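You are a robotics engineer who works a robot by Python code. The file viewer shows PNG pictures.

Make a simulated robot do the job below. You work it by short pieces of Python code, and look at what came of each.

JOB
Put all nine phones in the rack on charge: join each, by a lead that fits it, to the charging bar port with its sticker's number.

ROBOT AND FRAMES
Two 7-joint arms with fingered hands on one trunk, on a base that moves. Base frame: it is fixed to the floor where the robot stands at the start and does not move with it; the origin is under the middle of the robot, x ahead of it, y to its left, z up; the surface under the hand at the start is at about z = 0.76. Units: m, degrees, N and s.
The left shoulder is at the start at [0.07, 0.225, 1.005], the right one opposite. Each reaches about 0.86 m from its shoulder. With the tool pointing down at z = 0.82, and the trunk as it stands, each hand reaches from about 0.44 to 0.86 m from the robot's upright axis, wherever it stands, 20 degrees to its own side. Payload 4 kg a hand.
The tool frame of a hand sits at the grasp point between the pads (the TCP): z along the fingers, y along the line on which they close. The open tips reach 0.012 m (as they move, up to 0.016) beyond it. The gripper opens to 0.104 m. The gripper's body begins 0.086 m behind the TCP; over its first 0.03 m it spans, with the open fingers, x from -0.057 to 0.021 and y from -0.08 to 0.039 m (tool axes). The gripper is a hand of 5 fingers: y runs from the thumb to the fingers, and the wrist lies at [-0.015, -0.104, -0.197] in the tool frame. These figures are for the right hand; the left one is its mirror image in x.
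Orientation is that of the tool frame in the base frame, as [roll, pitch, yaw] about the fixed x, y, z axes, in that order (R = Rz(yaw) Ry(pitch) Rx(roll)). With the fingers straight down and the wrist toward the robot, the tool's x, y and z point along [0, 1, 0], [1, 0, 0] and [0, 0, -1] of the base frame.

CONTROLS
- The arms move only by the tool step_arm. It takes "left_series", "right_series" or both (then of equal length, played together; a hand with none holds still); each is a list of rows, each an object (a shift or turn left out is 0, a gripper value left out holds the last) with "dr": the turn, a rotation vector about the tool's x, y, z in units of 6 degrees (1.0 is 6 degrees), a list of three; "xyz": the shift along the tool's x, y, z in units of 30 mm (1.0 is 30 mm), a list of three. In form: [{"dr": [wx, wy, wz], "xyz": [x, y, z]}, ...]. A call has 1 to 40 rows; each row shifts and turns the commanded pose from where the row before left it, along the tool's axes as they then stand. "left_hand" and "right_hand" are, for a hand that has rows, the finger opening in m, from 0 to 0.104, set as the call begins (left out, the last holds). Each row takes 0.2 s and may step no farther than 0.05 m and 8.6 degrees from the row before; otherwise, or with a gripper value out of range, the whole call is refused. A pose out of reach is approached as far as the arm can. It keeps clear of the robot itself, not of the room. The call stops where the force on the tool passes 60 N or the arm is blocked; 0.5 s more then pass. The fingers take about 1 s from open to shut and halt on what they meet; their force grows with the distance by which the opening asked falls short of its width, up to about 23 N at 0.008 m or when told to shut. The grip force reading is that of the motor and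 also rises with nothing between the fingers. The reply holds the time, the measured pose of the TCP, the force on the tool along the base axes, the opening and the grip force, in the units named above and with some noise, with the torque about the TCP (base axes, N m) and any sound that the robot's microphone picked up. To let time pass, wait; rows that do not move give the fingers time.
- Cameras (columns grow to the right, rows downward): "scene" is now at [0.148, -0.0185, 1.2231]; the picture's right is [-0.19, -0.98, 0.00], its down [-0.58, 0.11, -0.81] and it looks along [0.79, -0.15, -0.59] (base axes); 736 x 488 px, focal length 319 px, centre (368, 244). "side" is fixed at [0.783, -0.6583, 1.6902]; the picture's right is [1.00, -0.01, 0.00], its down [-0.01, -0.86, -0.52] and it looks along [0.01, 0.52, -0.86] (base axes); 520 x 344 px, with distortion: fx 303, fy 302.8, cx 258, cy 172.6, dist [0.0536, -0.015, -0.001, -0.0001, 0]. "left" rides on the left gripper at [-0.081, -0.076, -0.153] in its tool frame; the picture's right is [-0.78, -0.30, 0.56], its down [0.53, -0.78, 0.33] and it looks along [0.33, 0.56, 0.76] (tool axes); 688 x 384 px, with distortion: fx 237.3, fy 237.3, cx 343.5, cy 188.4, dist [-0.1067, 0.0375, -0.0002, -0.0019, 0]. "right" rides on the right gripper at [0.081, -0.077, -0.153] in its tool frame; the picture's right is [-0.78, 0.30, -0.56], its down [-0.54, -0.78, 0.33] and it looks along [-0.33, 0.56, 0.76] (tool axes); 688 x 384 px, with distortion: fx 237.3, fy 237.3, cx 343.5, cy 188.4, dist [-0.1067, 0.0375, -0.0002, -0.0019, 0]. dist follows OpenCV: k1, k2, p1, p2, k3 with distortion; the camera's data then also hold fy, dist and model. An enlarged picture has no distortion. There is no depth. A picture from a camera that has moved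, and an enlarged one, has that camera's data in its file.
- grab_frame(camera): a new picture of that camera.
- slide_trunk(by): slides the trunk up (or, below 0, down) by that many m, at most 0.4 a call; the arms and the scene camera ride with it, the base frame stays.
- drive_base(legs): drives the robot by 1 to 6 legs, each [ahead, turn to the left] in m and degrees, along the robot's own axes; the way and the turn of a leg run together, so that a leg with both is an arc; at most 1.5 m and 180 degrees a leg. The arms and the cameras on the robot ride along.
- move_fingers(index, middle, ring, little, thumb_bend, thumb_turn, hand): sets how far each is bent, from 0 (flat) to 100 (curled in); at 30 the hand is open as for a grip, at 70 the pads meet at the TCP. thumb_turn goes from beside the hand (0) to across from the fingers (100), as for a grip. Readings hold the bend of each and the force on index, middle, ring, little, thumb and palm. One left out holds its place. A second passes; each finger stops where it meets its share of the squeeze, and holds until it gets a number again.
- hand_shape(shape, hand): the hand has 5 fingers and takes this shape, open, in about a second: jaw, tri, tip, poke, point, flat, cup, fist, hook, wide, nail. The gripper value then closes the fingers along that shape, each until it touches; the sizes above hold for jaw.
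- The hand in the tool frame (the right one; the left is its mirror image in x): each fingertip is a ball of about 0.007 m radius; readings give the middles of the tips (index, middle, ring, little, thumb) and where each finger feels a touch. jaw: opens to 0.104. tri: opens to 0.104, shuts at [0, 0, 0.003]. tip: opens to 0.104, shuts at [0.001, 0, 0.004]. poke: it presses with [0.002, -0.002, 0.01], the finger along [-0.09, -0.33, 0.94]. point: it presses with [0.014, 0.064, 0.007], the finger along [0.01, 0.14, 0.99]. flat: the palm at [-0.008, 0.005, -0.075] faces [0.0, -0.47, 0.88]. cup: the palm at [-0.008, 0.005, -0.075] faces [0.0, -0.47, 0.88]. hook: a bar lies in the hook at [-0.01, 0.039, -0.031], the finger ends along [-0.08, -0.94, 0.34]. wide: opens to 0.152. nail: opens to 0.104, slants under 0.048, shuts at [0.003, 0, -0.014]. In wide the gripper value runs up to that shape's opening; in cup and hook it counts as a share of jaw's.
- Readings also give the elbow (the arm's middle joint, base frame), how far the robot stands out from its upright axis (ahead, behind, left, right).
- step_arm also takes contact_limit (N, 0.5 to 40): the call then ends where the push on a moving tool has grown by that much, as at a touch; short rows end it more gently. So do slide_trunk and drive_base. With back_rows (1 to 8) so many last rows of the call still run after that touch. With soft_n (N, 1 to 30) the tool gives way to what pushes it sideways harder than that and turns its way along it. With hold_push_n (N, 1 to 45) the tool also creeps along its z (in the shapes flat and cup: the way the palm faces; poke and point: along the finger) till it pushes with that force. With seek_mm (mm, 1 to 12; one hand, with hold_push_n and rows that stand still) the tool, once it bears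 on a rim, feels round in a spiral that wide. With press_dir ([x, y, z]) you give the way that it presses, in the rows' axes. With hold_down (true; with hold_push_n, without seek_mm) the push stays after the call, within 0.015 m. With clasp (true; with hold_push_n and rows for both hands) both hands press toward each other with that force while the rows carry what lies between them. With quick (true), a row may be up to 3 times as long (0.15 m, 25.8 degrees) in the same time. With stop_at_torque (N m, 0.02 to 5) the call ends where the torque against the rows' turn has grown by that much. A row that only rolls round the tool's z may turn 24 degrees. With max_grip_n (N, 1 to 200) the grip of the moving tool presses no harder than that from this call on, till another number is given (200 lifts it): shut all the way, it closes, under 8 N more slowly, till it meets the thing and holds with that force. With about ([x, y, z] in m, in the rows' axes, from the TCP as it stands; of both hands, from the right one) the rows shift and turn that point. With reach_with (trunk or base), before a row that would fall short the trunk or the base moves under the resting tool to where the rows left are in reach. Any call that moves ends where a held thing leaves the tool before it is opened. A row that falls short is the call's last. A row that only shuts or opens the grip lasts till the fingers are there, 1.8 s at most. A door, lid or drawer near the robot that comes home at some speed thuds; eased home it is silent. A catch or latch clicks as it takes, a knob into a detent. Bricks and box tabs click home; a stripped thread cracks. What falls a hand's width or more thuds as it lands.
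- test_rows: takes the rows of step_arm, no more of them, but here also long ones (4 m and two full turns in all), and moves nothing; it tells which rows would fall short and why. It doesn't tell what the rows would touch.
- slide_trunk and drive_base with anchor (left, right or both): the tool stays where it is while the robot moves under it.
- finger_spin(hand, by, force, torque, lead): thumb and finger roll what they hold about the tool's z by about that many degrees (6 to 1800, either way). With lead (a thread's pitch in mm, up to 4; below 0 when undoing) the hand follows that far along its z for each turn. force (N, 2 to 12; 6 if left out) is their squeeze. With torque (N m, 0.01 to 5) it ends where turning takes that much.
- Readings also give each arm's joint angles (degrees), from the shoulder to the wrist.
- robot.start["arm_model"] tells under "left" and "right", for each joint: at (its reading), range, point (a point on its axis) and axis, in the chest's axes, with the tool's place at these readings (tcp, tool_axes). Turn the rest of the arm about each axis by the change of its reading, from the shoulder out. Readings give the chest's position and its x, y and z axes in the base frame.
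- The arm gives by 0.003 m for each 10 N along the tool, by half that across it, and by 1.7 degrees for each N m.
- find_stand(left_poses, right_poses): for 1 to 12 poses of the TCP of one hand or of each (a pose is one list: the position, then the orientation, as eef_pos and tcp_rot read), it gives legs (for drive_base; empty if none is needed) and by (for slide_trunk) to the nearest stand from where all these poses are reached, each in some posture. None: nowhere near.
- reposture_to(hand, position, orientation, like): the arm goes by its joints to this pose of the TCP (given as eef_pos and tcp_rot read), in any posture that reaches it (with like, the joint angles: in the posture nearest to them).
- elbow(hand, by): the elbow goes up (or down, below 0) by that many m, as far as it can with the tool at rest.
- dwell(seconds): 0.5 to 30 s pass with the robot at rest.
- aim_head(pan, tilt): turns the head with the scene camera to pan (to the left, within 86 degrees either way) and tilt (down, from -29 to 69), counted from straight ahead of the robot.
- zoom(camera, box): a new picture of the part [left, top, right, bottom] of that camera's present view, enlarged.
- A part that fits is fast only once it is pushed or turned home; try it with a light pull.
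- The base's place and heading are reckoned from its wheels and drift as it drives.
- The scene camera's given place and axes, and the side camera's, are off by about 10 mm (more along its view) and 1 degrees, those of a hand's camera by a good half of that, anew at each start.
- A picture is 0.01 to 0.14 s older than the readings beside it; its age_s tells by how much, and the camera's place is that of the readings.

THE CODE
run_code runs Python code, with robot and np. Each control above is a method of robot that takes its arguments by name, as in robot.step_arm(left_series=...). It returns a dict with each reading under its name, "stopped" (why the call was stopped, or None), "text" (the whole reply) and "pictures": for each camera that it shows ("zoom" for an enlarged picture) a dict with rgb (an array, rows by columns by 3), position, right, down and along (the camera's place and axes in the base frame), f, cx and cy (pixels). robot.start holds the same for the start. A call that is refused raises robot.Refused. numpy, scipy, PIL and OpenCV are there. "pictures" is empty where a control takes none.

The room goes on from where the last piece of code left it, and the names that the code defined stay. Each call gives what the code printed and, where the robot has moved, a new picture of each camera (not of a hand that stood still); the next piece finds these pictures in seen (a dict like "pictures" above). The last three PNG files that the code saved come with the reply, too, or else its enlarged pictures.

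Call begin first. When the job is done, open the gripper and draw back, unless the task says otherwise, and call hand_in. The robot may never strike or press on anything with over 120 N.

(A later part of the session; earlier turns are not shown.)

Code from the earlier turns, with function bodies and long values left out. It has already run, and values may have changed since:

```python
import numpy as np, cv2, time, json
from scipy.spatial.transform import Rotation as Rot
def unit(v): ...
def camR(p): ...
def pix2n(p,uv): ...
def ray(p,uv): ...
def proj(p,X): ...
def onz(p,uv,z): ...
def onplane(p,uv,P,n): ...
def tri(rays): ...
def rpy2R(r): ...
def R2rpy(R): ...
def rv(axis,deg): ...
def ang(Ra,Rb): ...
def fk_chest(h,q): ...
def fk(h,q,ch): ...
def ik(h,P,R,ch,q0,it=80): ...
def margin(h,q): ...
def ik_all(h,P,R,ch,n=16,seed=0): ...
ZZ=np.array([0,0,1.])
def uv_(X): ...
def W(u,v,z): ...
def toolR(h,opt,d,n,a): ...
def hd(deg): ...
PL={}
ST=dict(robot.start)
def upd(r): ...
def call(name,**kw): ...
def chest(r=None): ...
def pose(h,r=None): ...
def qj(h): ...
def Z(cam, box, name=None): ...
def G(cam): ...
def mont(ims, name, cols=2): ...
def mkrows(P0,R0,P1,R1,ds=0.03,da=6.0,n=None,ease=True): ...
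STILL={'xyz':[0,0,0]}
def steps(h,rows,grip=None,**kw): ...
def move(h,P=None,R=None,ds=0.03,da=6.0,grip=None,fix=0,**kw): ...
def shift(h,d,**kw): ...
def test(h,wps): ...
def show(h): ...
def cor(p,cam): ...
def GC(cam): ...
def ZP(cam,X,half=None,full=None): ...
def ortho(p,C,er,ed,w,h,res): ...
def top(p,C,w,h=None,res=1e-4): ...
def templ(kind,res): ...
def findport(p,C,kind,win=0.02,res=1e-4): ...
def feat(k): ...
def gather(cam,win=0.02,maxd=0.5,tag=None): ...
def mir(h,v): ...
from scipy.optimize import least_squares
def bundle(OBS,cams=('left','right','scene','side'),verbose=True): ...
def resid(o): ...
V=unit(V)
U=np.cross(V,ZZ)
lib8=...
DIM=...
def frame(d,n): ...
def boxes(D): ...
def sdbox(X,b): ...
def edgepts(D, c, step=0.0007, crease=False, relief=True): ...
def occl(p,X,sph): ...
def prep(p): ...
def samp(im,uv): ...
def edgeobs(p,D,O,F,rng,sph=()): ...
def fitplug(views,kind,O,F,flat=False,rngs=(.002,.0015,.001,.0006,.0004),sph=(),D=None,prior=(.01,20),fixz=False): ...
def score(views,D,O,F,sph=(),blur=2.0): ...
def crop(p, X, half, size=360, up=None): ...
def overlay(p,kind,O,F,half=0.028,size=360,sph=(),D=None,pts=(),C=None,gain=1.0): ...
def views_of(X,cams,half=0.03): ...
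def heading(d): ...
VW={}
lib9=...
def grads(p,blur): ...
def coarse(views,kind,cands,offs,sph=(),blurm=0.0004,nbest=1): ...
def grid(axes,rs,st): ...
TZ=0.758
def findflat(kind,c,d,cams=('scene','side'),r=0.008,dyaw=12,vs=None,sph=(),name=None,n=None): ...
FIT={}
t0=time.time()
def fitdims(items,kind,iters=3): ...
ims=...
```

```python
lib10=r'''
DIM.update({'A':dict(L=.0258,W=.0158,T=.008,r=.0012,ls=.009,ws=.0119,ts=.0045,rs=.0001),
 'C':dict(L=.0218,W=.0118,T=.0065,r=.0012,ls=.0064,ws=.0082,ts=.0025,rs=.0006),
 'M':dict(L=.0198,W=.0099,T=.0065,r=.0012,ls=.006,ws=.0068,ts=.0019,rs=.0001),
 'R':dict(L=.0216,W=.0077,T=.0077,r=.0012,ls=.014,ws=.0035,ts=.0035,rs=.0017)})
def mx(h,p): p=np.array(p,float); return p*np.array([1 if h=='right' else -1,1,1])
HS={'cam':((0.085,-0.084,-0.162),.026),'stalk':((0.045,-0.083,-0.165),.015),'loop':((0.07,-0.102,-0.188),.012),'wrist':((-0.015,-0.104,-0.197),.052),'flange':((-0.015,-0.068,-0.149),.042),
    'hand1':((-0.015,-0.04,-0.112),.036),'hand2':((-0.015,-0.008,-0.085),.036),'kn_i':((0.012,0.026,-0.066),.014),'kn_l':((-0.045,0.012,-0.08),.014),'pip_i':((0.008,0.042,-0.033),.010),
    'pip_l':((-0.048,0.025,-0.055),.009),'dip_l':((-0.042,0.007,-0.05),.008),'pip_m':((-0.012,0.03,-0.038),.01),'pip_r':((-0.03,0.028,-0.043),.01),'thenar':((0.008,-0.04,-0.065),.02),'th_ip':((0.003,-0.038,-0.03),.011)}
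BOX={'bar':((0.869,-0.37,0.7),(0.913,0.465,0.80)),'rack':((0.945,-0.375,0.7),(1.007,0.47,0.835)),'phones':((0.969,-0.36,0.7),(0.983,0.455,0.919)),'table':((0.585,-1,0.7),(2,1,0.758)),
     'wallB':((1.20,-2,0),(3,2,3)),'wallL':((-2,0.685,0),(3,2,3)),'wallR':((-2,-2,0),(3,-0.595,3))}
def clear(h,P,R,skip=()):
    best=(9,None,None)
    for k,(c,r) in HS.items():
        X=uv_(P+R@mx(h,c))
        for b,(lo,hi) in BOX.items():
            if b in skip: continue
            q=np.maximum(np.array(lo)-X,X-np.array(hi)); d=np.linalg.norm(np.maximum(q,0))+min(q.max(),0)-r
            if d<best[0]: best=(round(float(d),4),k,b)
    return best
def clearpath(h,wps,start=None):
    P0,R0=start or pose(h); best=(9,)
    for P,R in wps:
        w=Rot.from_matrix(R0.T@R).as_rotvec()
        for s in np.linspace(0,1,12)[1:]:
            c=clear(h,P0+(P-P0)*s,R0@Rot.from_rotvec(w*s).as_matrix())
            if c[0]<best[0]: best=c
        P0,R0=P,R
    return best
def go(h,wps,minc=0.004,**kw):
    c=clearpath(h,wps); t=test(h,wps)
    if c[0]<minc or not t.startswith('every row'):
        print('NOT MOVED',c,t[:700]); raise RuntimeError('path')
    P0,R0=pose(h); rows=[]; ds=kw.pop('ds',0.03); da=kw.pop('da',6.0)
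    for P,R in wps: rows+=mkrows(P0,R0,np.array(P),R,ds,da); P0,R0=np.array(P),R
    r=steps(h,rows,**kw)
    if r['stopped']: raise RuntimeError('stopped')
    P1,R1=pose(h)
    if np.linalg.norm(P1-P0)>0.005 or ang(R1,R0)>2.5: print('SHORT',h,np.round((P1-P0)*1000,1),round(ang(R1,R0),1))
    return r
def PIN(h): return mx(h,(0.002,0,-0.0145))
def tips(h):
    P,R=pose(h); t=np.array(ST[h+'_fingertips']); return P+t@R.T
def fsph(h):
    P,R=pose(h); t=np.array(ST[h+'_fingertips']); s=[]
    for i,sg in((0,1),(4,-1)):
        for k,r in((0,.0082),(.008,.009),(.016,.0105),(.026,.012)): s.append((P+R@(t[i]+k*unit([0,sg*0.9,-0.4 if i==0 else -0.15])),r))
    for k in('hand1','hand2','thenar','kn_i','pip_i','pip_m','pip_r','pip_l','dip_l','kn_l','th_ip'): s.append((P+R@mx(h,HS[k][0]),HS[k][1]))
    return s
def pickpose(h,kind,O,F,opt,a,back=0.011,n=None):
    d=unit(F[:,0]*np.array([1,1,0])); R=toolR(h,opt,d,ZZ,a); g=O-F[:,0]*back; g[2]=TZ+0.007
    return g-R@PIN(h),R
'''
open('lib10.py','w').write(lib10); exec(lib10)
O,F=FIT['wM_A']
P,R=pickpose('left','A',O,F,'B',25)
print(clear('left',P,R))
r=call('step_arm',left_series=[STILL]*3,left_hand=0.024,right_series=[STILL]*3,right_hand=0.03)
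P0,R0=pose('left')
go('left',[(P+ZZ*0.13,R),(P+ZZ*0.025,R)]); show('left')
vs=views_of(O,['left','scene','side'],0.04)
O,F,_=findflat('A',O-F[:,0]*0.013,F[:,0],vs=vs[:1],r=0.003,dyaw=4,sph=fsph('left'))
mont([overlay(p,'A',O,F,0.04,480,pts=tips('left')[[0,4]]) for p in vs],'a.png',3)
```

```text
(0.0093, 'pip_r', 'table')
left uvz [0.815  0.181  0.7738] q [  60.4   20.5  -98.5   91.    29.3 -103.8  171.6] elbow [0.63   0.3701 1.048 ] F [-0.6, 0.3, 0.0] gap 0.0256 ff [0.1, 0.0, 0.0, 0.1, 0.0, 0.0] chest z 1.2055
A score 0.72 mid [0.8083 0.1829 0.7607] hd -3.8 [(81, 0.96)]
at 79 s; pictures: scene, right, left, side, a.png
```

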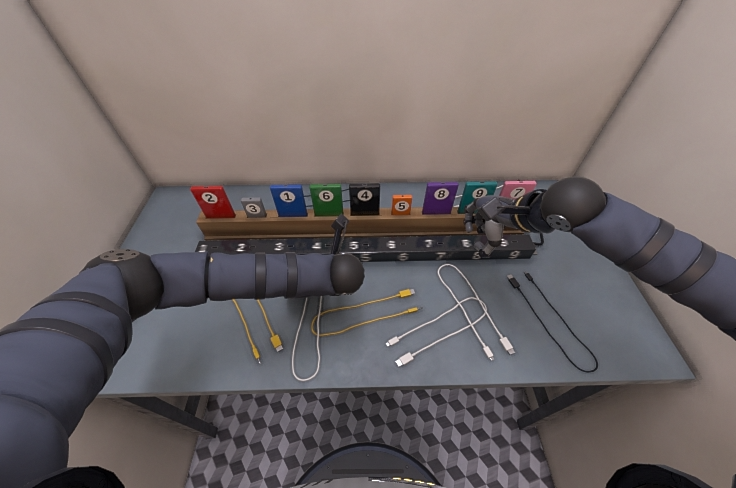

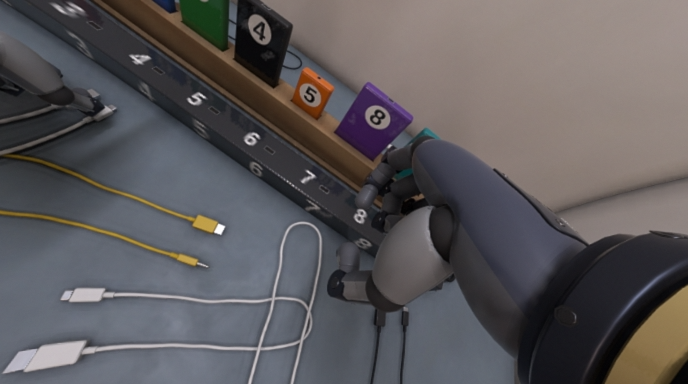

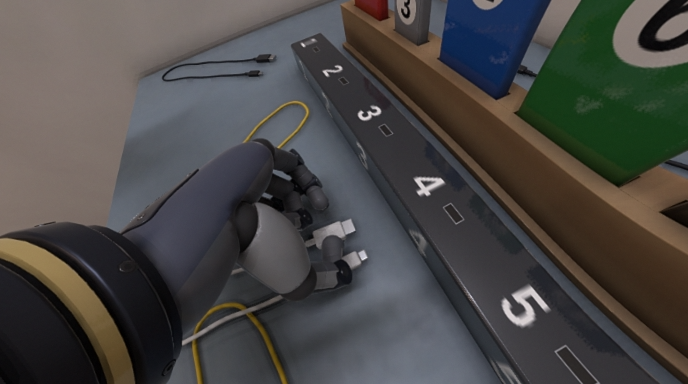

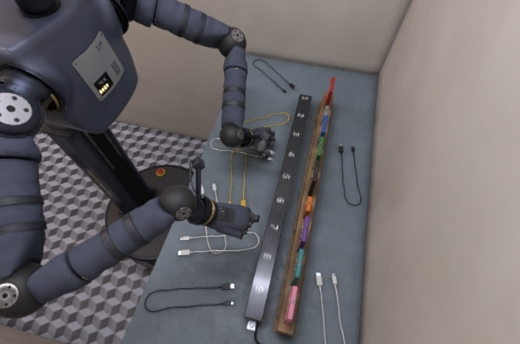

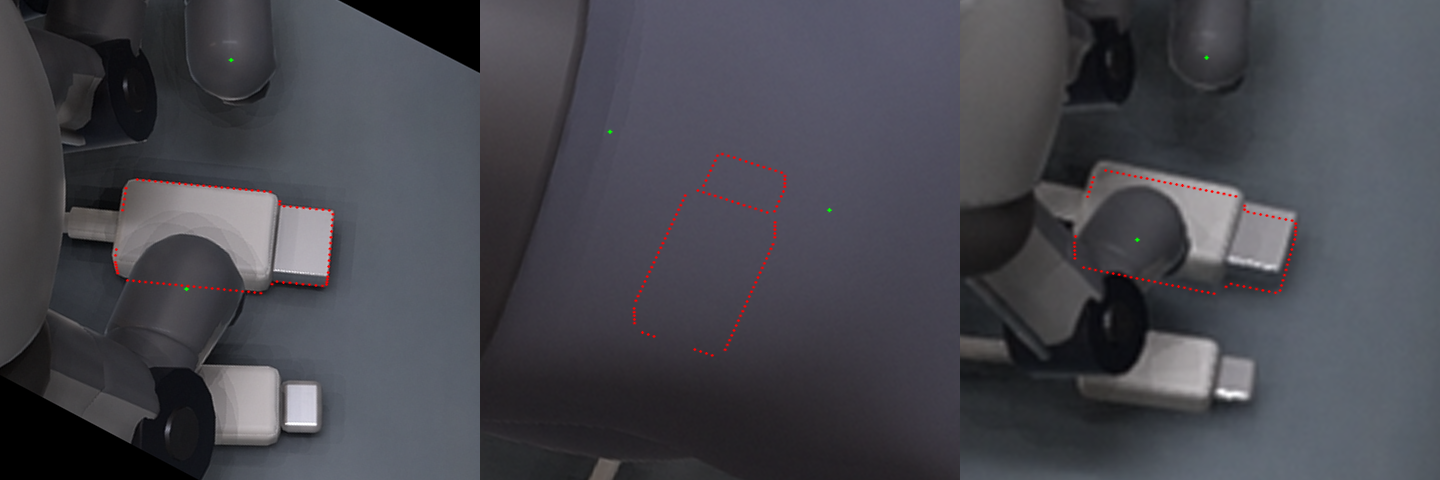

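```python
P,R=pickpose('left','A',O,F,'B',25)
r=move('left',P+ZZ*0.012,R,fix=1); show('left')
r=shift('left',-ZZ*0.016,ds=0.002,contact_limit=2); print(r['text'])
print([uv_(t) for t in tips('left')])
vs=views_of(O,['left','side','right'],0.04)
mont([overlay(p,'A',O,F,0.04,480,pts=tips('left')[[0,4]]) for p in vs],'a.png',3)
```

```text
left uvz [0.8136 0.1822 0.7622] q [  58.9   19.2  -97.9   88.    29.1 -103.7  172.8] elbow [0.6256 0.3615 1.0369] F [-0.3, 0.0, -0.6] gap 0.0256 ff [0.0, 0.1, 0.0, 0.0, 0.1, 0.1] chest z 1.2055
STOPPED: stopped in row 5 (left hand): the force on the tool changed by as much as was asked; the commanded pose now lies on the row's line, as far along as the tool got
time_s: 82.2
left_eef_pos: [0.8335, -0.0233, 0.76]
left_tcp_rot: [179.9, 25.1, 162.5]
left_ft_force: [0.1, -0.3, 1.0]
left_moment: [-0.08, 0.03, 0.02]
left_finger_gap: 0.0251
left_grip_force: 0.0
left_shape: nail
left_bend: [71.0, 93.0, 95.0, 96.0, 50.0, 100.0]
left_finger forces: [0.1, 0.0, 0.1, 0.1, 1.2, 0.0]
left_fingertips: [[-0.0023, 0.0193, -0.0138], [0.0096, -0.0038, -0.0469], [0.0243, -0.0074, -0.055], [0.0372, -0.0078, -0.0612], [-0.0033, -0.0202, -0.0152]]
left_touch: [-, -, -, -, [0.0009, -0.0225, -0.0077]]
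left_joint angles: [58.5, 19.0, -97.8, 87.3, 28.8, -103.3, 172.7]
left_elbow: [0.6973, 0.1982, 1.0376]
right_eef_pos: [0.7339, -0.3519, 0.9196]
right_tcp_rot: [-179.9, -9.9, 84.9]
right_ft_force: [-0.4, -0.5, -0.2]
right_moment: [0.01, 0.01, -0.01]
right_finger_gap: 0.0293
right_grip_force: 0.1
right_shape: nail
right_bend: [70.0, 93.0, 95.0, 96.0, 50.0, 100.0]
right_finger forces: [0.1, 0.0, 0.1, 0.0, 0.0, 0.1]
right_fingertips: [[0.002, 0.0225, -0.0128], [-0.009, -0.0045, -0.0481], [-0.0247, -0.0071, -0.0561], [-0.0358, -0.0081, -0.0622], [0.002, -0.0228, -0.0142]]
right_joint angles: [44.2, 57.8, -51.7, 116.5, 50.6, -63.8, 45.9]
right_elbow: [0.3574, -0.5492, 1.079]
left joints allow a turn about the tool's z of: [360.0, -40.0]
trunk travel left (down, up): [-0.7, 0.24]
robot x, y, heading: [0.2847, -0.0183, -15.3]
stands out: [0.583, 0.27, 0.381, 0.574]
chest position: [0.2841, -0.016, 1.2055]
chest axes: [[0.966, -0.2584, 0.0001], [0.2584, 0.966, 0.0002], [-0.0001, -0.0001, 1.0]]
head pan, tilt: [-0.1, 50.1]
stopped in row 5 (left hand): the force on the tool changed by as much as was asked; the commanded pose now lies on the row's line, as far along as the tool got
[array([0.8113, 0.2003, 0.7735]), array([0.7852, 0.1786, 0.7984]), array([0.7683, 0.176 , 0.7995]), array([0.754 , 0.1764, 0.7996]), array([0.8094, 0.1608, 0.7751])]
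at 82 s; pictures: scene, left, side, a.png
```

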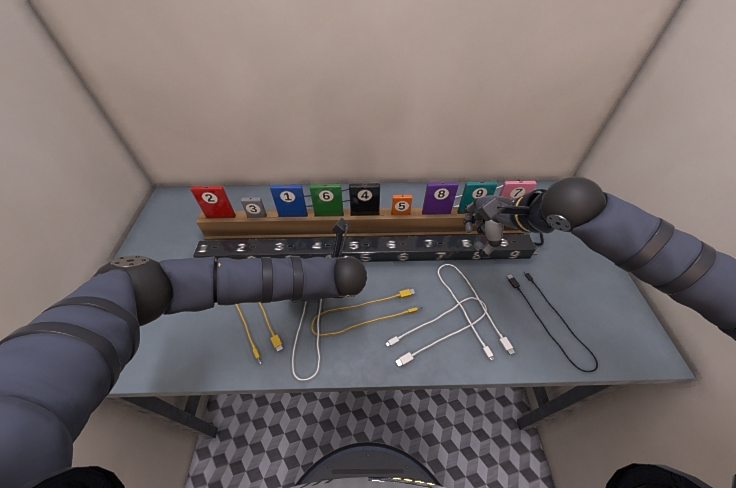

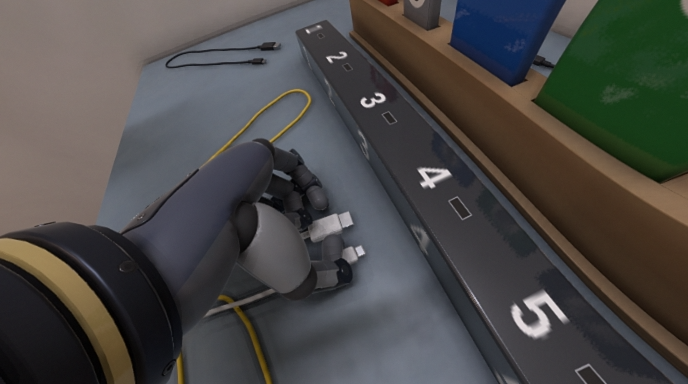

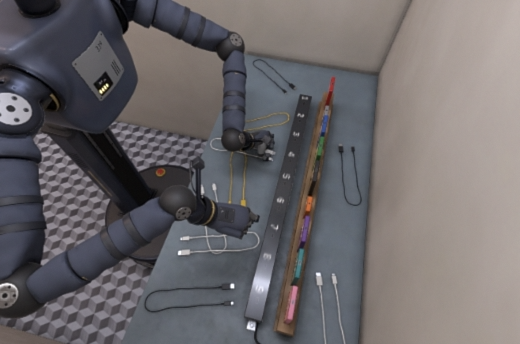

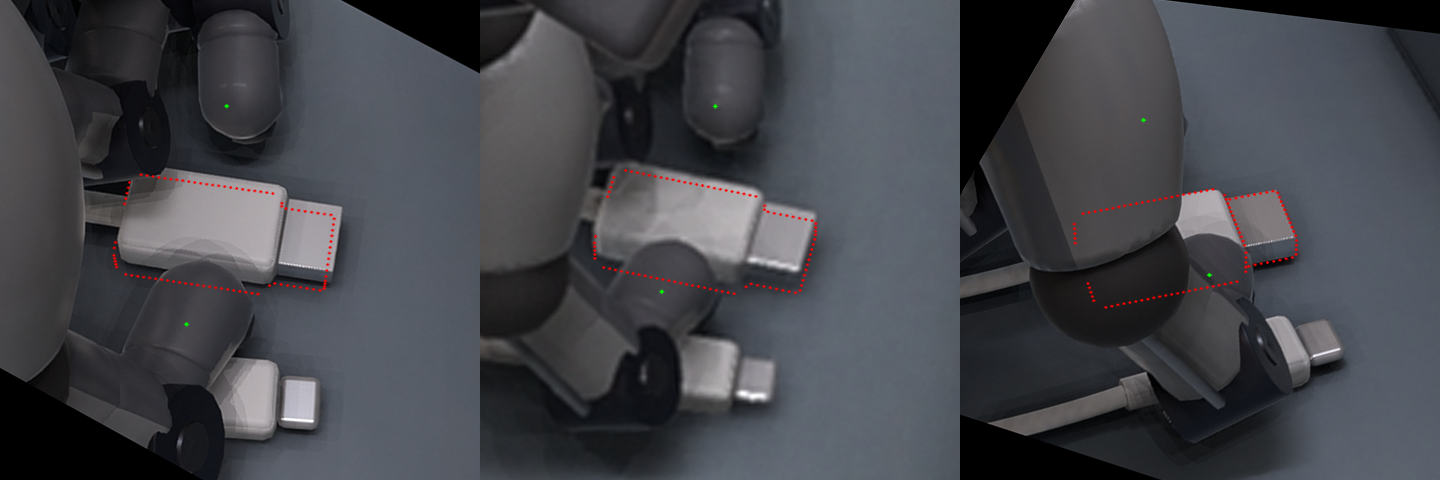

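```python
P,R=pose('left')
go('left',[(P+ZZ*0.12,R),(W(0.76,0.32,0.95),toolR('left','B',hd(-90),ZZ,10))])
sc_=GC('scene'); X=W(0.80,-0.12,1.0); xx=unit(sc_['position']-X); yy=unit(-V-xx*(-V@xx)); R=np.stack([xx,yy,np.cross(xx,yy)],1)
go('right',[(X,R)]); show('right')
def prof(h='right'):
    P,R=pose(h); C=P+R@np.array([0,0,-0.025]); p=ZP('scene',C,0.06); im=ortho(p,C,R[:,1],R[:,2],0.12,0.09,2e-4).copy()
    for z in np.arange(-0.06,0.021,0.01): y=int((z+0.025)/2e-4+225); cv2.line(im,(0,y),(600,y),(255,255,0) if abs(z)<1e-6 else (90,160,90),1)
    for yy in np.arange(-0.05,0.051,0.01): x=int(yy/2e-4+300); cv2.line(im,(x,0),(x,450),(255,255,0) if abs(yy)<1e-6 else (90,160,90),1)
    return im
ims=[]
for s,g in [('nail',0.024),('nail',0.010),('tip',0.024),('tip',0.010)]:
    if ST['right_shape']!=s: call('hand_shape',shape=s,hand='right')
    r=call('step_arm',right_series=[STILL]*5,right_hand=g); print(s,g,r['right_finger_gap'],r['right_fingertips'],r['right_bend']); ims.append(prof())
mont(ims,'a.png',2)
```

```text
right uvz [ 0.7996 -0.1196  1.0002] q [  9.2   0.7 -29.9  76.5  51.4  86.5  31.2] elbow [ 0.4174 -0.166   0.8805] F [-0.3, -0.1, 0.2] gap 0.0293 ff [0.1, 0.1, 0.0, 0.0, 0.1, 0.1] chest z 1.2051
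nail 0.024 0.0243 [[0.0033, 0.0202, -0.0138], [-0.009, -0.0045, -0.0481], [-0.0247, -0.0071, -0.0561], [-0.036, -0.0078, -0.0608], [0.0012, -0.0204, -0.0149]] [71.0, 93.0, 95.0, 96.0, 50.0, 100.0]
nail 0.01 0.01 [[0.004, 0.0116, -0.0139], [-0.0097, -0.0042, -0.0463], [-0.0247, -0.0071, -0.0561], [-0.0354, -0.0082, -0.0623], [0.0028, -0.0133, -0.0148]] [74.0, 93.0, 95.0, 96.0, 50.0, 100.0]
tip 0.024 0.0249 [[0.0004, 0.0179, 0.0041], [-0.0094, -0.0031, -0.0468], [-0.0247, -0.0071, -0.0561], [-0.0371, -0.0085, -0.0614], [0.0002, -0.0202, 0.0034]] [61.0, 93.0, 95.0, 96.0, 61.0, 100.0]
tip 0.01 0.0105 [[0.0009, 0.0119, 0.004], [-0.0094, -0.0031, -0.0468], [-0.0247, -0.0071, -0.0561], [-0.0362, -0.0082, -0.0618], [-0.0004, -0.0128, 0.0032]] [66.0, 93.0, 95.0, 96.0, 66.0, 100.0]
at 102 s; pictures: scene, right, left, side, a.png
```

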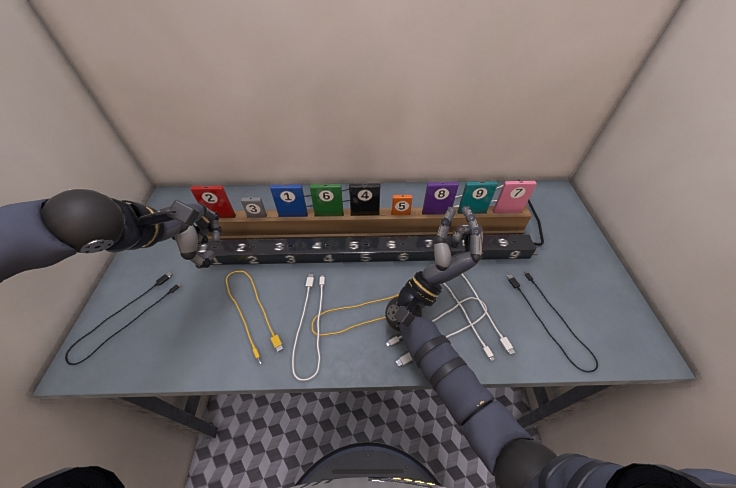

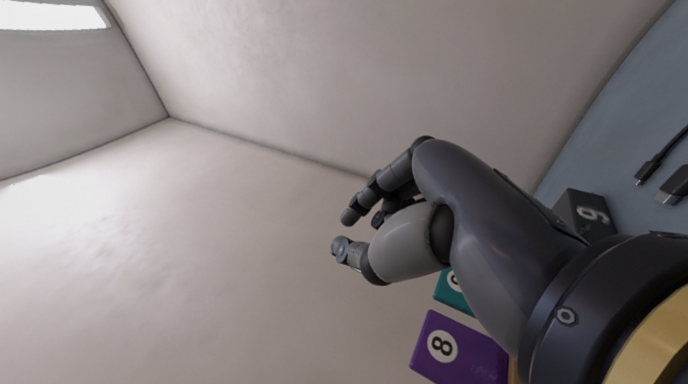

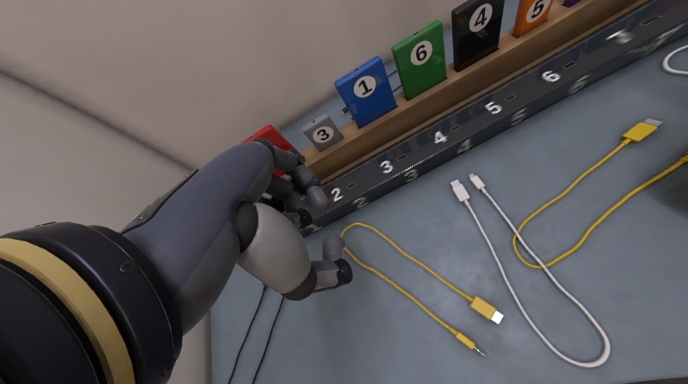

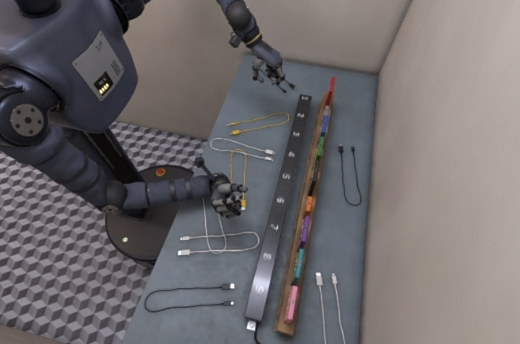

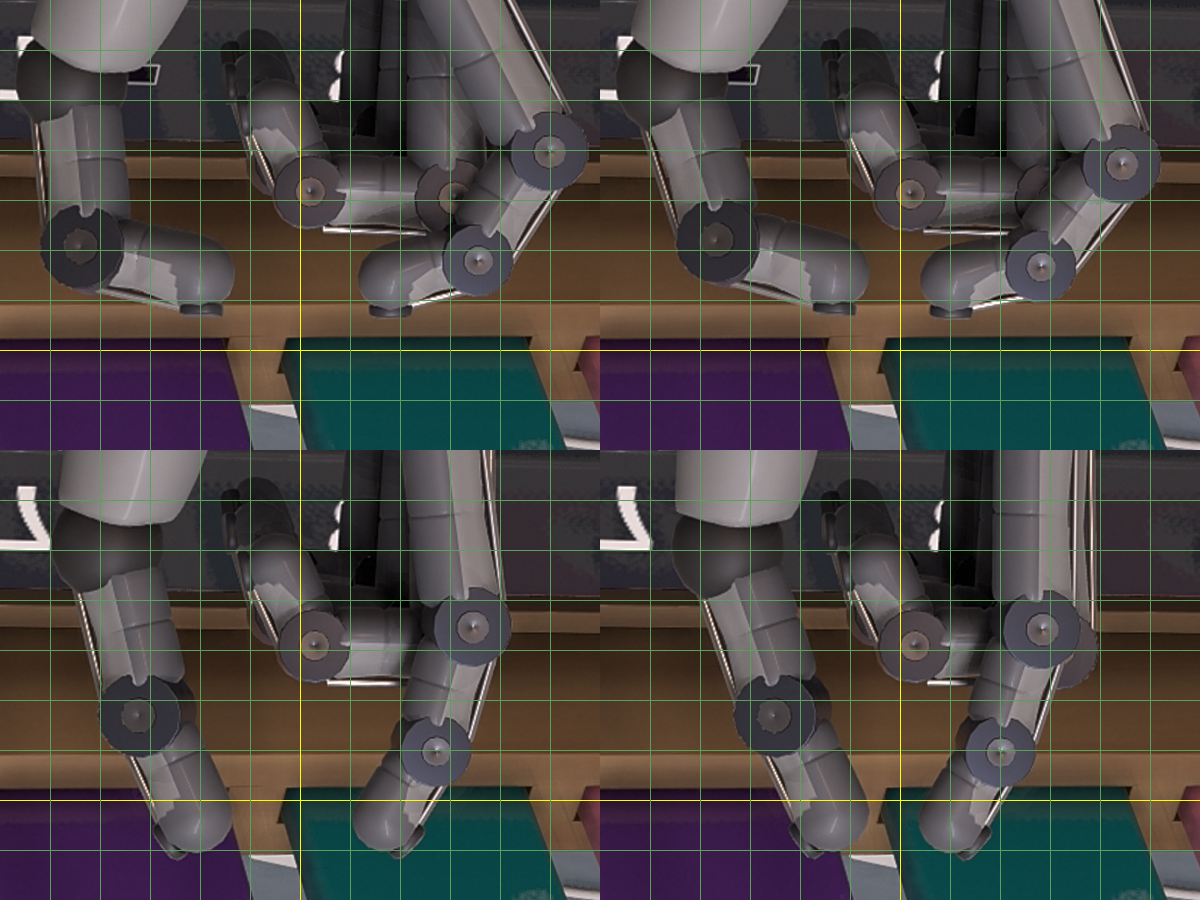

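```python
lib11=r'''
def PIN(h): return mx(h,(0.0004,0,0.0036))
HS.update({'pip_i':((0.004,0.033,-0.034),.011),'th_ip':((0.0,-0.03,-0.017),.011),'pip_m':((-0.011,0.031,-0.031),.01),'dip_m':((-0.01,0.002,-0.032),.009),'pip_r':((-0.029,0.027,-0.039),.01),'dip_r':((-0.026,0.0,-0.04),.009),'pip_l':((-0.047,0.016,-0.054),.009),'dip_l':((-0.04,-0.003,-0.047),.008)})
def fsph(h):
    P,R=pose(h); t=np.array(ST[h+'_fingertips']); s=[]
    for i,sg in((0,1),(4,-1)):
        for k,r in((0,.0082),(.008,.0085),(.016,.009),(.023,.0105),(.034,.010),(.045,.011)): s.append((P+R@(t[i]+k*unit([0,sg*0.5,-0.87])),r))
    for k in('hand1','hand2','thenar','kn_i','pip_m','pip_r','pip_l','dip_l','dip_m','dip_r','kn_l'): s.append((P+R@mx(h,HS[k][0]),HS[k][1]))
    return s
'''
open('lib11.py','w').write(lib11); exec(lib11)
go('right',[(W(0.78,-0.18,1.0),toolR('right','B',hd(90),ZZ,10))])
call('hand_shape',shape='tip',hand='left')
r=call('step_arm',left_series=[STILL]*4,left_hand=0.024)
O,F=FIT['wM_A']; O,F,_=findflat('A',O-F[:,0]*0.013,F[:,0],r=0.003,dyaw=4)
P,R=pickpose('left','A',O,F,'B',30); print(clear('left',P,R))
for q in ik_all('left',P,R,chest(),n=10): print(q,uv_(fk('left',q,chest())[2][3]))
go('left',[(P+ZZ*0.13,R),(P+ZZ*0.025,R)]); show('left')
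```

```text
NOT MOVED (0.0331, 'wrist', 'table') right hand would fall short: row 8, 9, 10 (row 8: joint 3, 5 at its end (1 is at the shoulder); short by 0.005 m and 10.0 degrees; another posture of the arm reaches the last pose; with reach_with the robot looks for a place from which the rows are in reach)
right fingertips at the last pose, as now bent (base frame): [[0.724, -0.367, 0.997], [0.705, -0.381, 1.045], [0.697, -0.397, 1.05], [0.693, -0.408, 1.054], [0.7, -0.362, 0.997]]
Traceback (most recent call last):
  File "code23", line 13, in <module>
    go('right',[(W(0.78,-0.18,1.0),toolR('right','B',hd(90),ZZ,10))])
    ~~^^^^^^^^^^^^^^^^^^^^^^^^^^^^^^^^^^^^^^^^^^^^^^^^^^^^^^^^^^^^^^^
RuntimeError: path
at 102 s; pictures: scene, side
```

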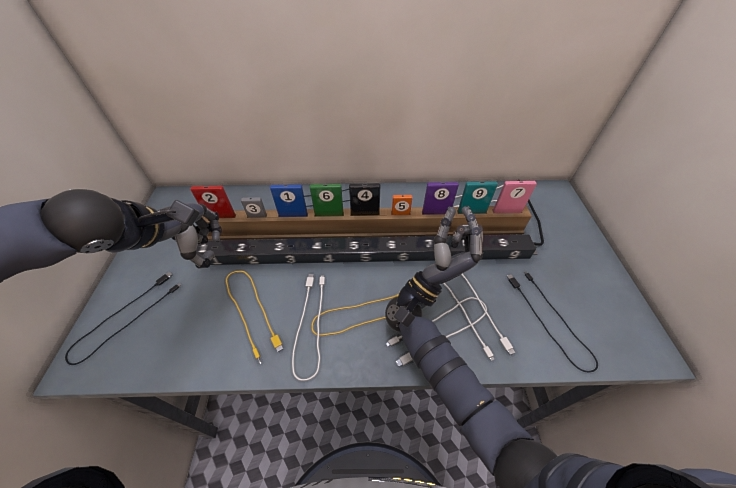

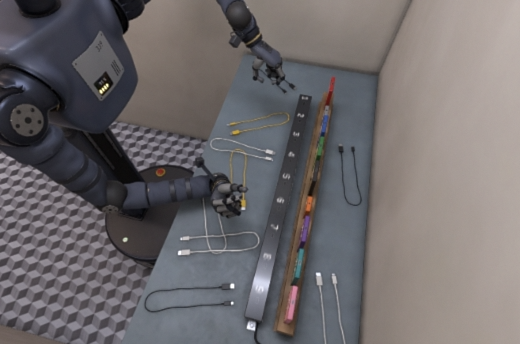

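```python
lib12=r'''
def armclear(h,q,ch=None):
    P,R,pts,_=fk(h,q,ch or chest()); best=clear(h,P,R)
    for s in np.linspace(0,1,6):
        X=uv_(pts[3]+(pts[5]-pts[3])*s); r=0.065-0.02*s
        for b,(lo,hi) in BOX.items():
            qq=np.maximum(np.array(lo)-X,X-np.array(hi)); d=np.linalg.norm(np.maximum(qq,0))+min(qq.max(),0)-r
            if d<best[0]: best=(round(float(d),4),'forearm%.1f'%s,b)
    return best,uv_(P)
def repost(h,P,R,like,minc=0.02):
    q,e=ik(h,P,R,chest(),like); q0=qj(h)
    cs=[armclear(h,q0+(q-q0)*s) for s in np.linspace(0,1,20)]; c=min((c[0] for c in cs),key=lambda c:c[0]); zmin=min(c[1][2] for c in cs)
    print('repost',np.round(q),'err',round(e,4),c,'zmin',round(zmin,3))
    if e>2e-3 or c[0]<minc or zmin<0.83: raise RuntimeError('repost')
    r=call('reposture_to',hand=h,position=[float(x) for x in P],orientation=[float(x) for x in R2rpy(R)],like=[float(x) for x in q])
    if r['stopped']: print(r['stopped']); raise RuntimeError('stopped')
    return r
'''
open('lib12.py','w').write(lib12); exec(lib12)
repost('right',W(0.78,-0.18,1.0),toolR('right','B',hd(90),ZZ,10),[55,50,-50,110,48,-70,45]); show('right')
call('hand_shape',shape='tip',hand='left')
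r=call('step_arm',left_series=[STILL]*4,left_hand=0.024)
O,F=FIT['wM_A']; O,F,_=findflat('A',O-F[:,0]*0.013,F[:,0],r=0.003,dyaw=4)
P,R=pickpose('left','A',O,F,'B',30); print(clear('left',P,R))
for q in ik_all('left',P,R,chest(),n=10): print(q,uv_(fk('left',q,chest())[2][3]))
go('left',[(P+ZZ*0.13,R),(P+ZZ*0.025,R)]); show('left')
```

```text
repost [ 50.  61. -46. 125.  55. -77.  56.] err 0.0 (0.0217, 'wrist', 'table') zmin 1.0
right uvz [ 0.7806 -0.1793  1.    ] q [ 48.7  61.  -43.9 124.7  54.5 -77.4  55.9] elbow [ 0.4835 -0.4548  1.1021] F [-0.2, 0.1, 0.1] gap 0.0105 ff [0.0, 0.0, 0.0, 0.0, 0.0, 0.1] chest z 1.2049
A score 0.55 mid [0.8082 0.1835 0.7626] hd -4.1 [(152, 0.57), (134, 0.47)]
(0.0136, 'th_ip', 'table')
[ 10.6411  -2.1587 -31.4542  92.1597 -42.4835 -95.1831 121.6687] [0.4309 0.2535 0.8844]
[  27.4808   14.8332  -58.271    92.1564  -14.5431 -107.4146  144.2808] [0.5132 0.3432 0.923 ]
[  3.3607 -19.6084 -13.2789  92.1698 -60.264  -79.4913 109.1939] [0.3895 0.1619 0.8973]
[  52.2273   21.2666  -91.5828   92.1746 -162.4557  106.7383   -8.6489] [0.6036 0.3748 1.0117]
[  2.8799 -21.7161 -11.2487  92.1424 -62.1273 -77.4886 108.0983] [0.3866 0.1513 0.9012]
[  70.0618   17.1848 -115.4551   92.1666   38.0014  -98.1027 -172.    ] [0.6533 0.3533 1.0876]
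left uvz [0.8072 0.1818 0.7923] q [  13.4    0.1  -34.6   95.4  -39.5 -100.9  121.3] elbow [0.4461 0.267  0.8895] F [-0.4, -0.1, -0.4] gap 0.0232 ff [0.0, 0.0, 0.0, 0.0, 0.0, 0.0] chest z 1.2047
at 116 s; pictures: scene, right, left, side, 522_zoom.png, 524_zoom.png
```

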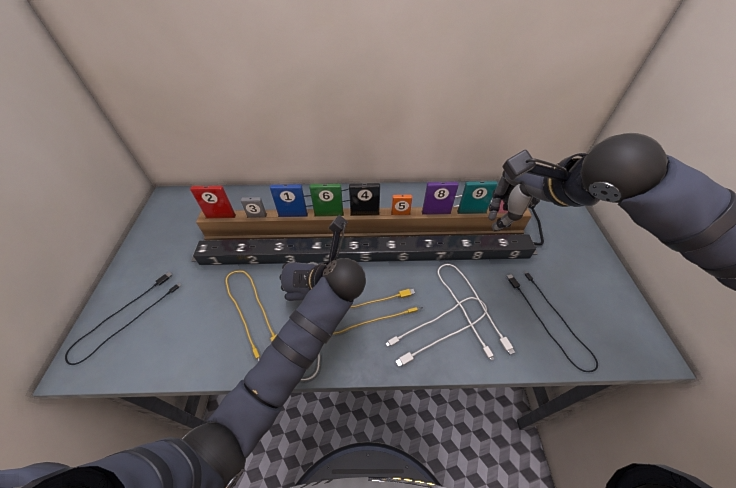

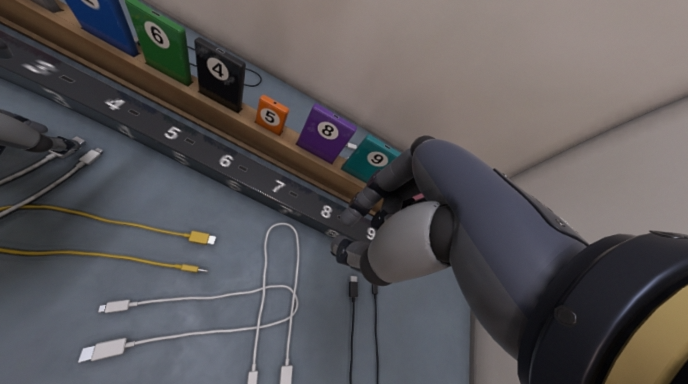

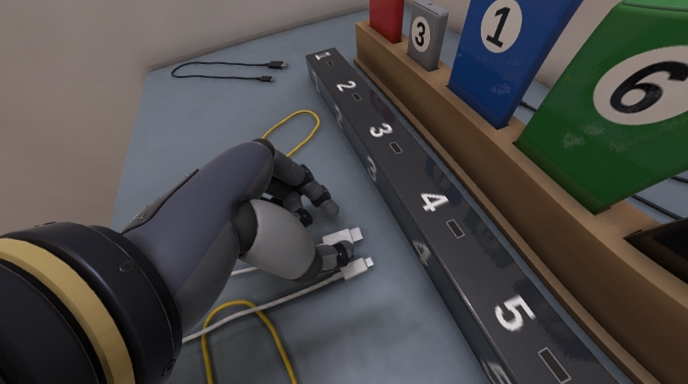

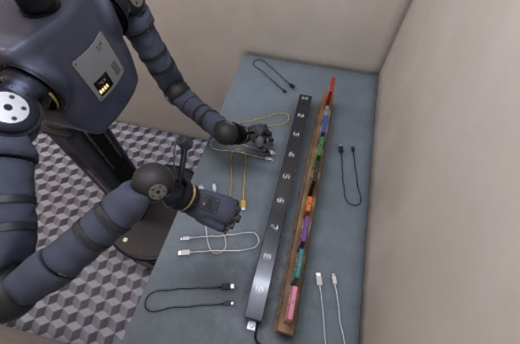

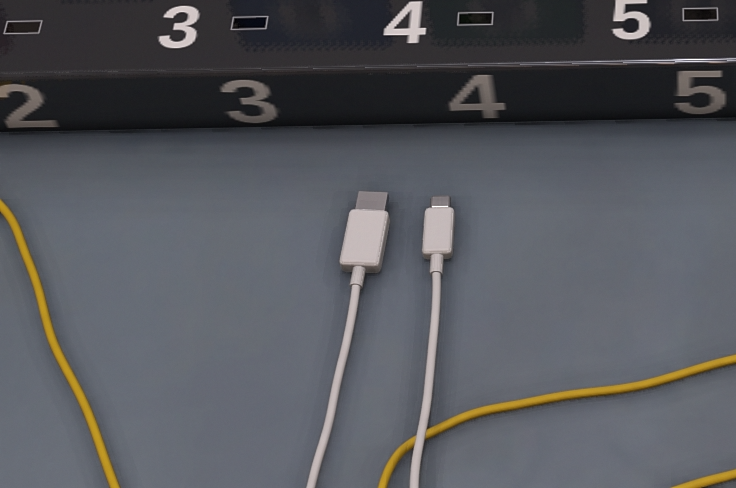

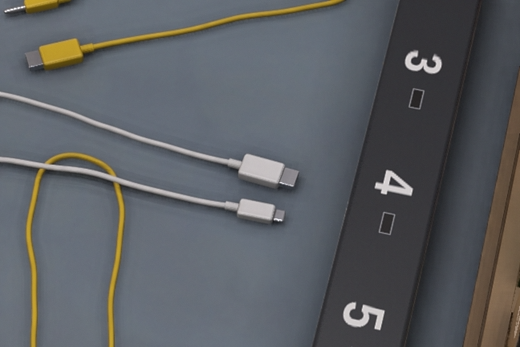

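```python
r=move('left',P+ZZ*0.012,R,fix=1)
vs=views_of(O,['left'],0.035)
O,F,_=findflat('A',O-F[:,0]*0.013,F[:,0],vs=vs,r=0.003,dyaw=4,sph=fsph('left'))
ims=[overlay(vs[0],'A',O,F,0.03,480,pts=tips('left')[[0,4]])]
P,R=pickpose('left','A',O,F,'B',30)
r=move('left',P+ZZ*0.008,R,fix=1); show('left')
r=shift('left',-ZZ*0.014,ds=0.002,contact_limit=2); show('left'); print(r.get('left_touch'))
print([uv_(t) for t in tips('left')[[0,4]]])
vs=views_of(O,['left','right'],0.035)
ims+=[overlay(p,'A',O,F,0.03,480,pts=tips('left')[[0,4]]) for p in vs]
mont(ims,'a.png',3)
```

```text
A score 0.7 mid [0.8089 0.1837 0.7599] hd -4.1 [(107, 0.91)]
left uvz [0.808  0.1818 0.7765] q [ 12.5   0.  -34.6  93.2 -39.9 -98.4 123.3] elbow [0.4408 0.2653 0.8837] F [-0.5, 0.3, 0.5] gap 0.0232 ff [0.0, 0.0, 0.0, 0.1, 0.0, 0.1] chest z 1.2047
STOPPED: stopped in row 5 (left hand): the force on the tool changed by as much as was asked; the commanded pose now lies on the row's line, as far along as the tool got
left uvz [0.8085 0.1819 0.7731] q [ 12.3   0.  -34.6  92.7 -40.  -97.8 123.7] elbow [0.4389 0.2631 0.8834] F [0.7, 1.0, 1.0] gap 0.0243 ff [0.0, 0.0, 0.1, 0.1, 0.7, 0.0] chest z 1.2047
[None, None, None, None, [0.0053, -0.021, 0.011]]
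[array([0.8117, 0.2012, 0.7699]), array([0.809 , 0.1612, 0.7704])]
at 120 s; pictures: scene, left, side, a.png
```

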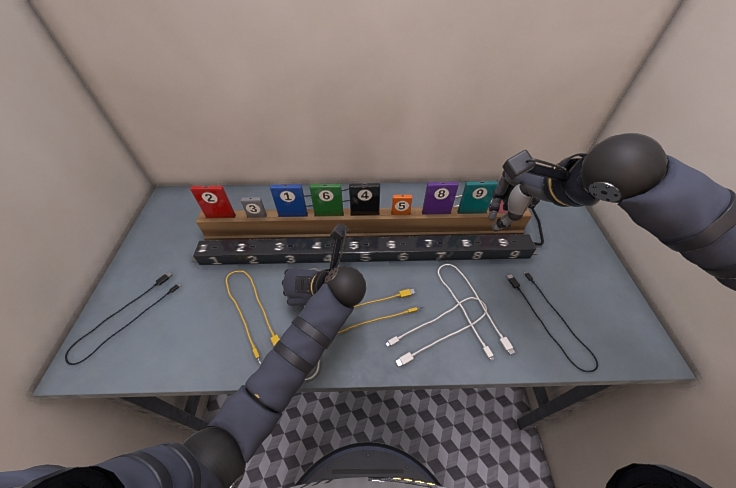

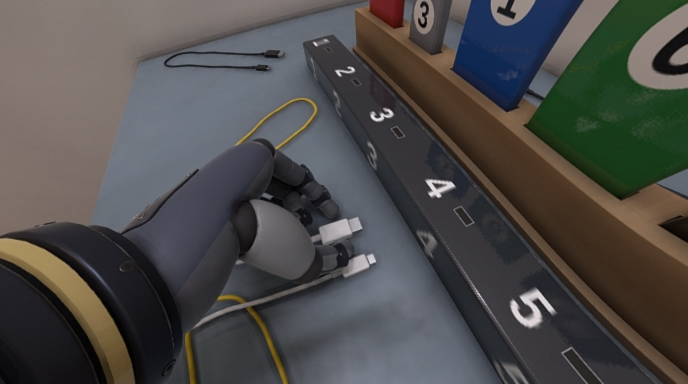

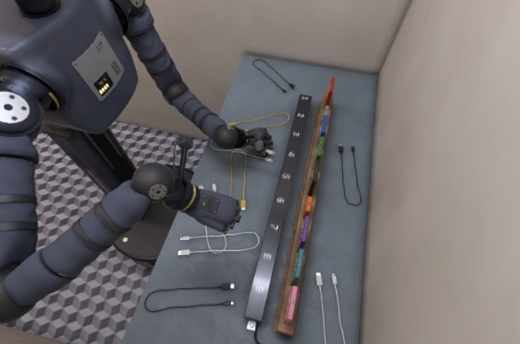

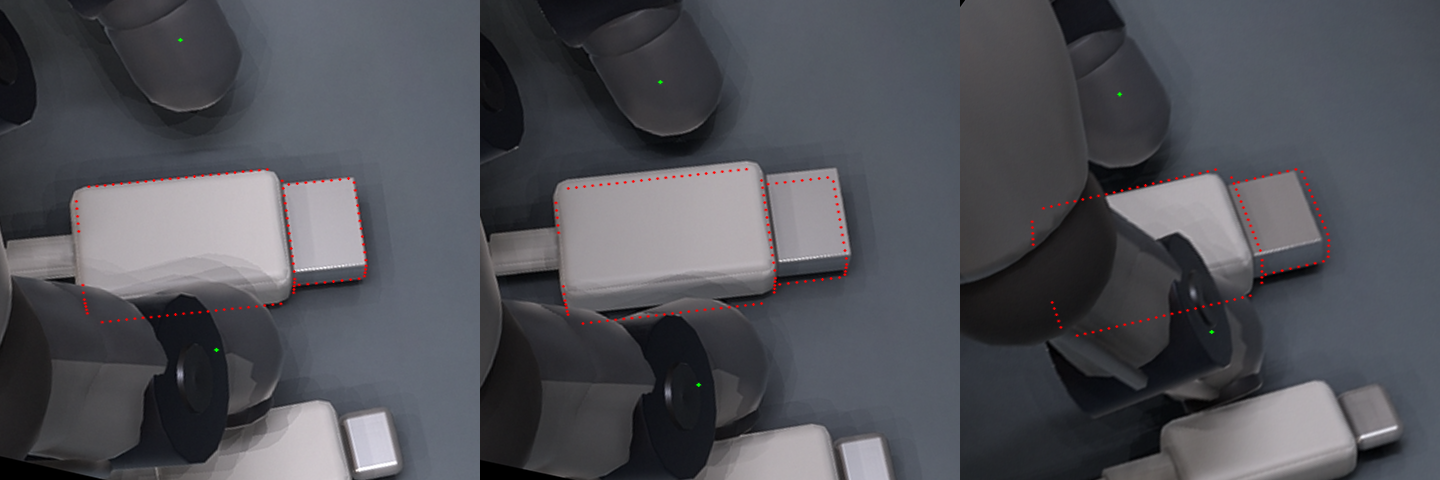

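```python
def tdir(h,d): return [float(x) for x in pose(h)[1].T@unit(d)]
r=shift('left',V*0.002+ZZ*0.0005)
r=steps('left',[STILL]*5,hold_push_n=3,press_dir=tdir('left',-ZZ)); show('left'); print(r.get('left_touch'),[uv_(t) for t in tips('left')[[0,4]]])
r=steps('left',[STILL]*6,grip=0.0,max_grip_n=6,hold_push_n=3,press_dir=tdir('left',-ZZ)); show('left'); print(r.get('left_touch'),r['left_fingertips'],r['left_grip_force'])
vs=views_of(O,['left','right','side'],0.035)
ims=[overlay(p,'A',O,F,0.03,480,pts=tips('left')[[0,4]]) for p in vs]
mont(ims,'a.png',3)
```

```text
left uvz [0.8078 0.184  0.7714] q [ 12.1   0.2 -34.3  92.9 -39.9 -97.6 123.6] elbow [0.4392 0.2652 0.8858] F [-1.1, 0.5, 1.8] gap 0.0225 ff [0.0, 0.0, 0.1, 0.0, 3.3, 0.1] chest z 1.2044
[None, None, None, None, [0.0051, -0.0205, 0.012]] [array([0.8111, 0.2033, 0.7681]), array([0.8092, 0.1656, 0.7689])]
left uvz [0.8081 0.1832 0.7721] q [ 12.1   0.1 -34.4  92.8 -40.  -97.5 123.7] elbow [0.4392 0.2652 0.8858] F [-0.6, -0.1, 3.9] gap 0.0117 ff [5.3, 0.0, 0.1, 0.0, 8.0, 0.0] chest z 1.2044
[[0.0005, 0.0068, 0.0045], None, None, None, [0.0017, -0.0112, 0.0082]] [[-0.0014, 0.012, 0.0043], [0.0083, -0.0027, -0.0576], [0.025, -0.0058, -0.0649], [0.0372, -0.0056, -0.0697], [-0.0011, -0.0136, 0.0031]] 6.2
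at 124 s; pictures: scene, left, side, a.png
```

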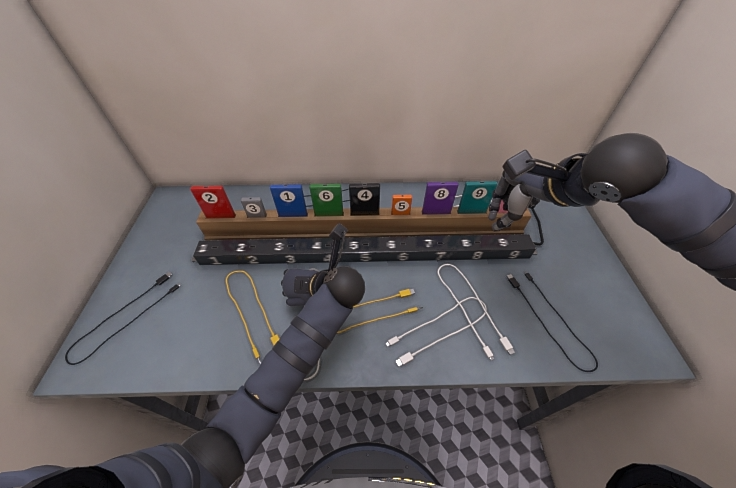

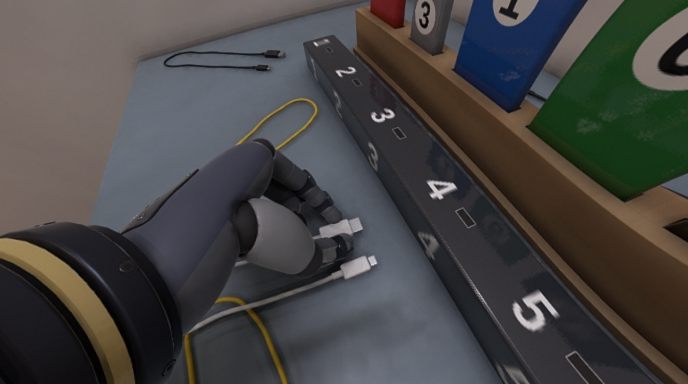

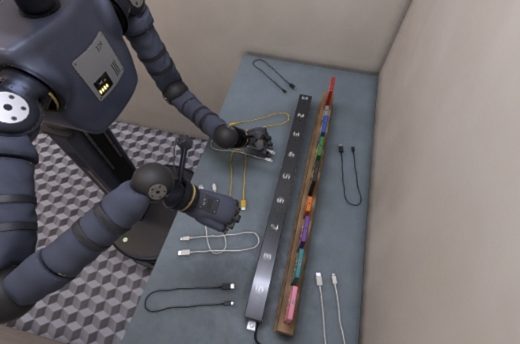

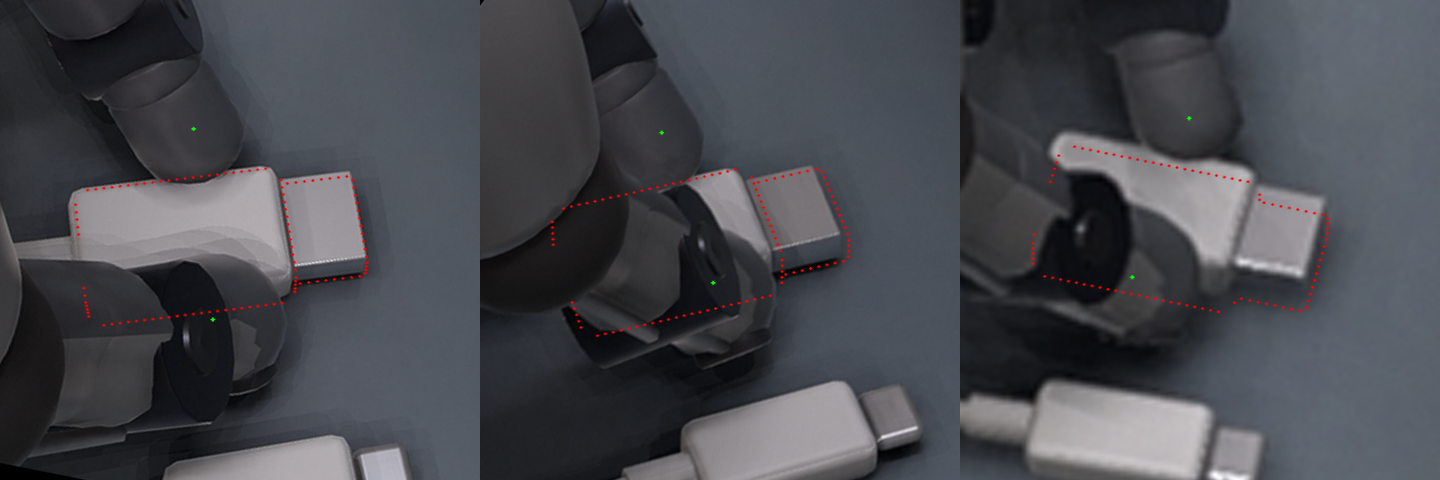

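```python
P0,R0=pose('left'); Ot=R0.T@(O-P0); Ft=R0.T@F
r=shift('left',ZZ*0.02,ds=0.004); show('left'); print(r.get('left_touch'),r['left_fingertips'],r['left_grip_force'])
def inhand(h,kind,Ot,Ft,cams,search=True,rp=0.002,rots=((1,20,5),(0,15,7.5),(2,8,8)),half=0.03):
    P,R=pose(h); O=P+R@Ot; F=R@Ft; vs=views_of(O,cams,half); sph=fsph(h)
    if search:
        piv=P+R@PIN(h); import itertools
        cands=[]
        for a in itertools.product(*[np.arange(-m,m+.1,s) for ax,m,s in rots]):
            w=sum(F[:,ax]*np.radians(x) for (ax,m,s),x in zip(rots,a)); Q=Rot.from_rotvec(w).as_matrix(); cands.append((piv+Q@(O-piv),Q@F))
        s,O,F=coarse(vs,kind,cands,grid(F.T,[rp,rp,rp],0.001),sph)
    O,F,q=fitplug(vs,kind,O,F,rngs=(.001,.0007,.0005,.0004),sph=sph,prior=(.002,10))
    Ot=R.T@(O-P); Ft=R.T@F
    print('inhand',kind,'O',np.round(Ot*1000,1),'pinch in plug',np.round(Ft.T@(PIN(h)-Ot)*1000,1),'d',np.round(Ft[:,0],3),'w',np.round(Ft[:,1],3),q)
    return Ot,Ft,vs,[overlay(p,kind,O,F,0.026,480,sph=sph) for p in vs]
t0=time.time()
print(Ft[:,0],Ft[:,1])
Ot,Ft,vs,ims=inhand('left','A',Ot,Ft,['left','right','side']); print(time.time()-t0)
mont(ims,'a.png',3)
```

```text
left uvz [0.8091 0.1835 0.7909] q [ 12.8  -0.1 -34.   95.4 -40.2 -99.9 121.2] elbow [0.4447 0.2645 0.8853] F [0.0, 0.2, -0.1] gap 0.0117 ff [2.3, 0.0, 0.0, 0.0, 2.2, 0.0] chest z 1.204
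[[0.0006, 0.0081, 0.0064], None, None, None, [0.0015, -0.0079, 0.0058]] [[-0.0011, 0.0131, 0.0041], [0.0073, -0.0041, -0.0541], [0.0248, -0.005, -0.0619], [0.0362, -0.0075, -0.0671], [0.0002, -0.0133, 0.0033]] 3.5
[-0.8634 -0.0002  0.5045] [0.0014 1.     0.0027]
inhand A O [-8.9 -2.7 10.7] pinch in plug [-10.5   0.7   4.4] d [-0.946 -0.14   0.291] w [-0.096  0.982  0.162] [(77, 0.82), (57, 0.16), (87, 0.48)]
9.58580994606018
at 126 s; pictures: scene, left, side, a.png
```

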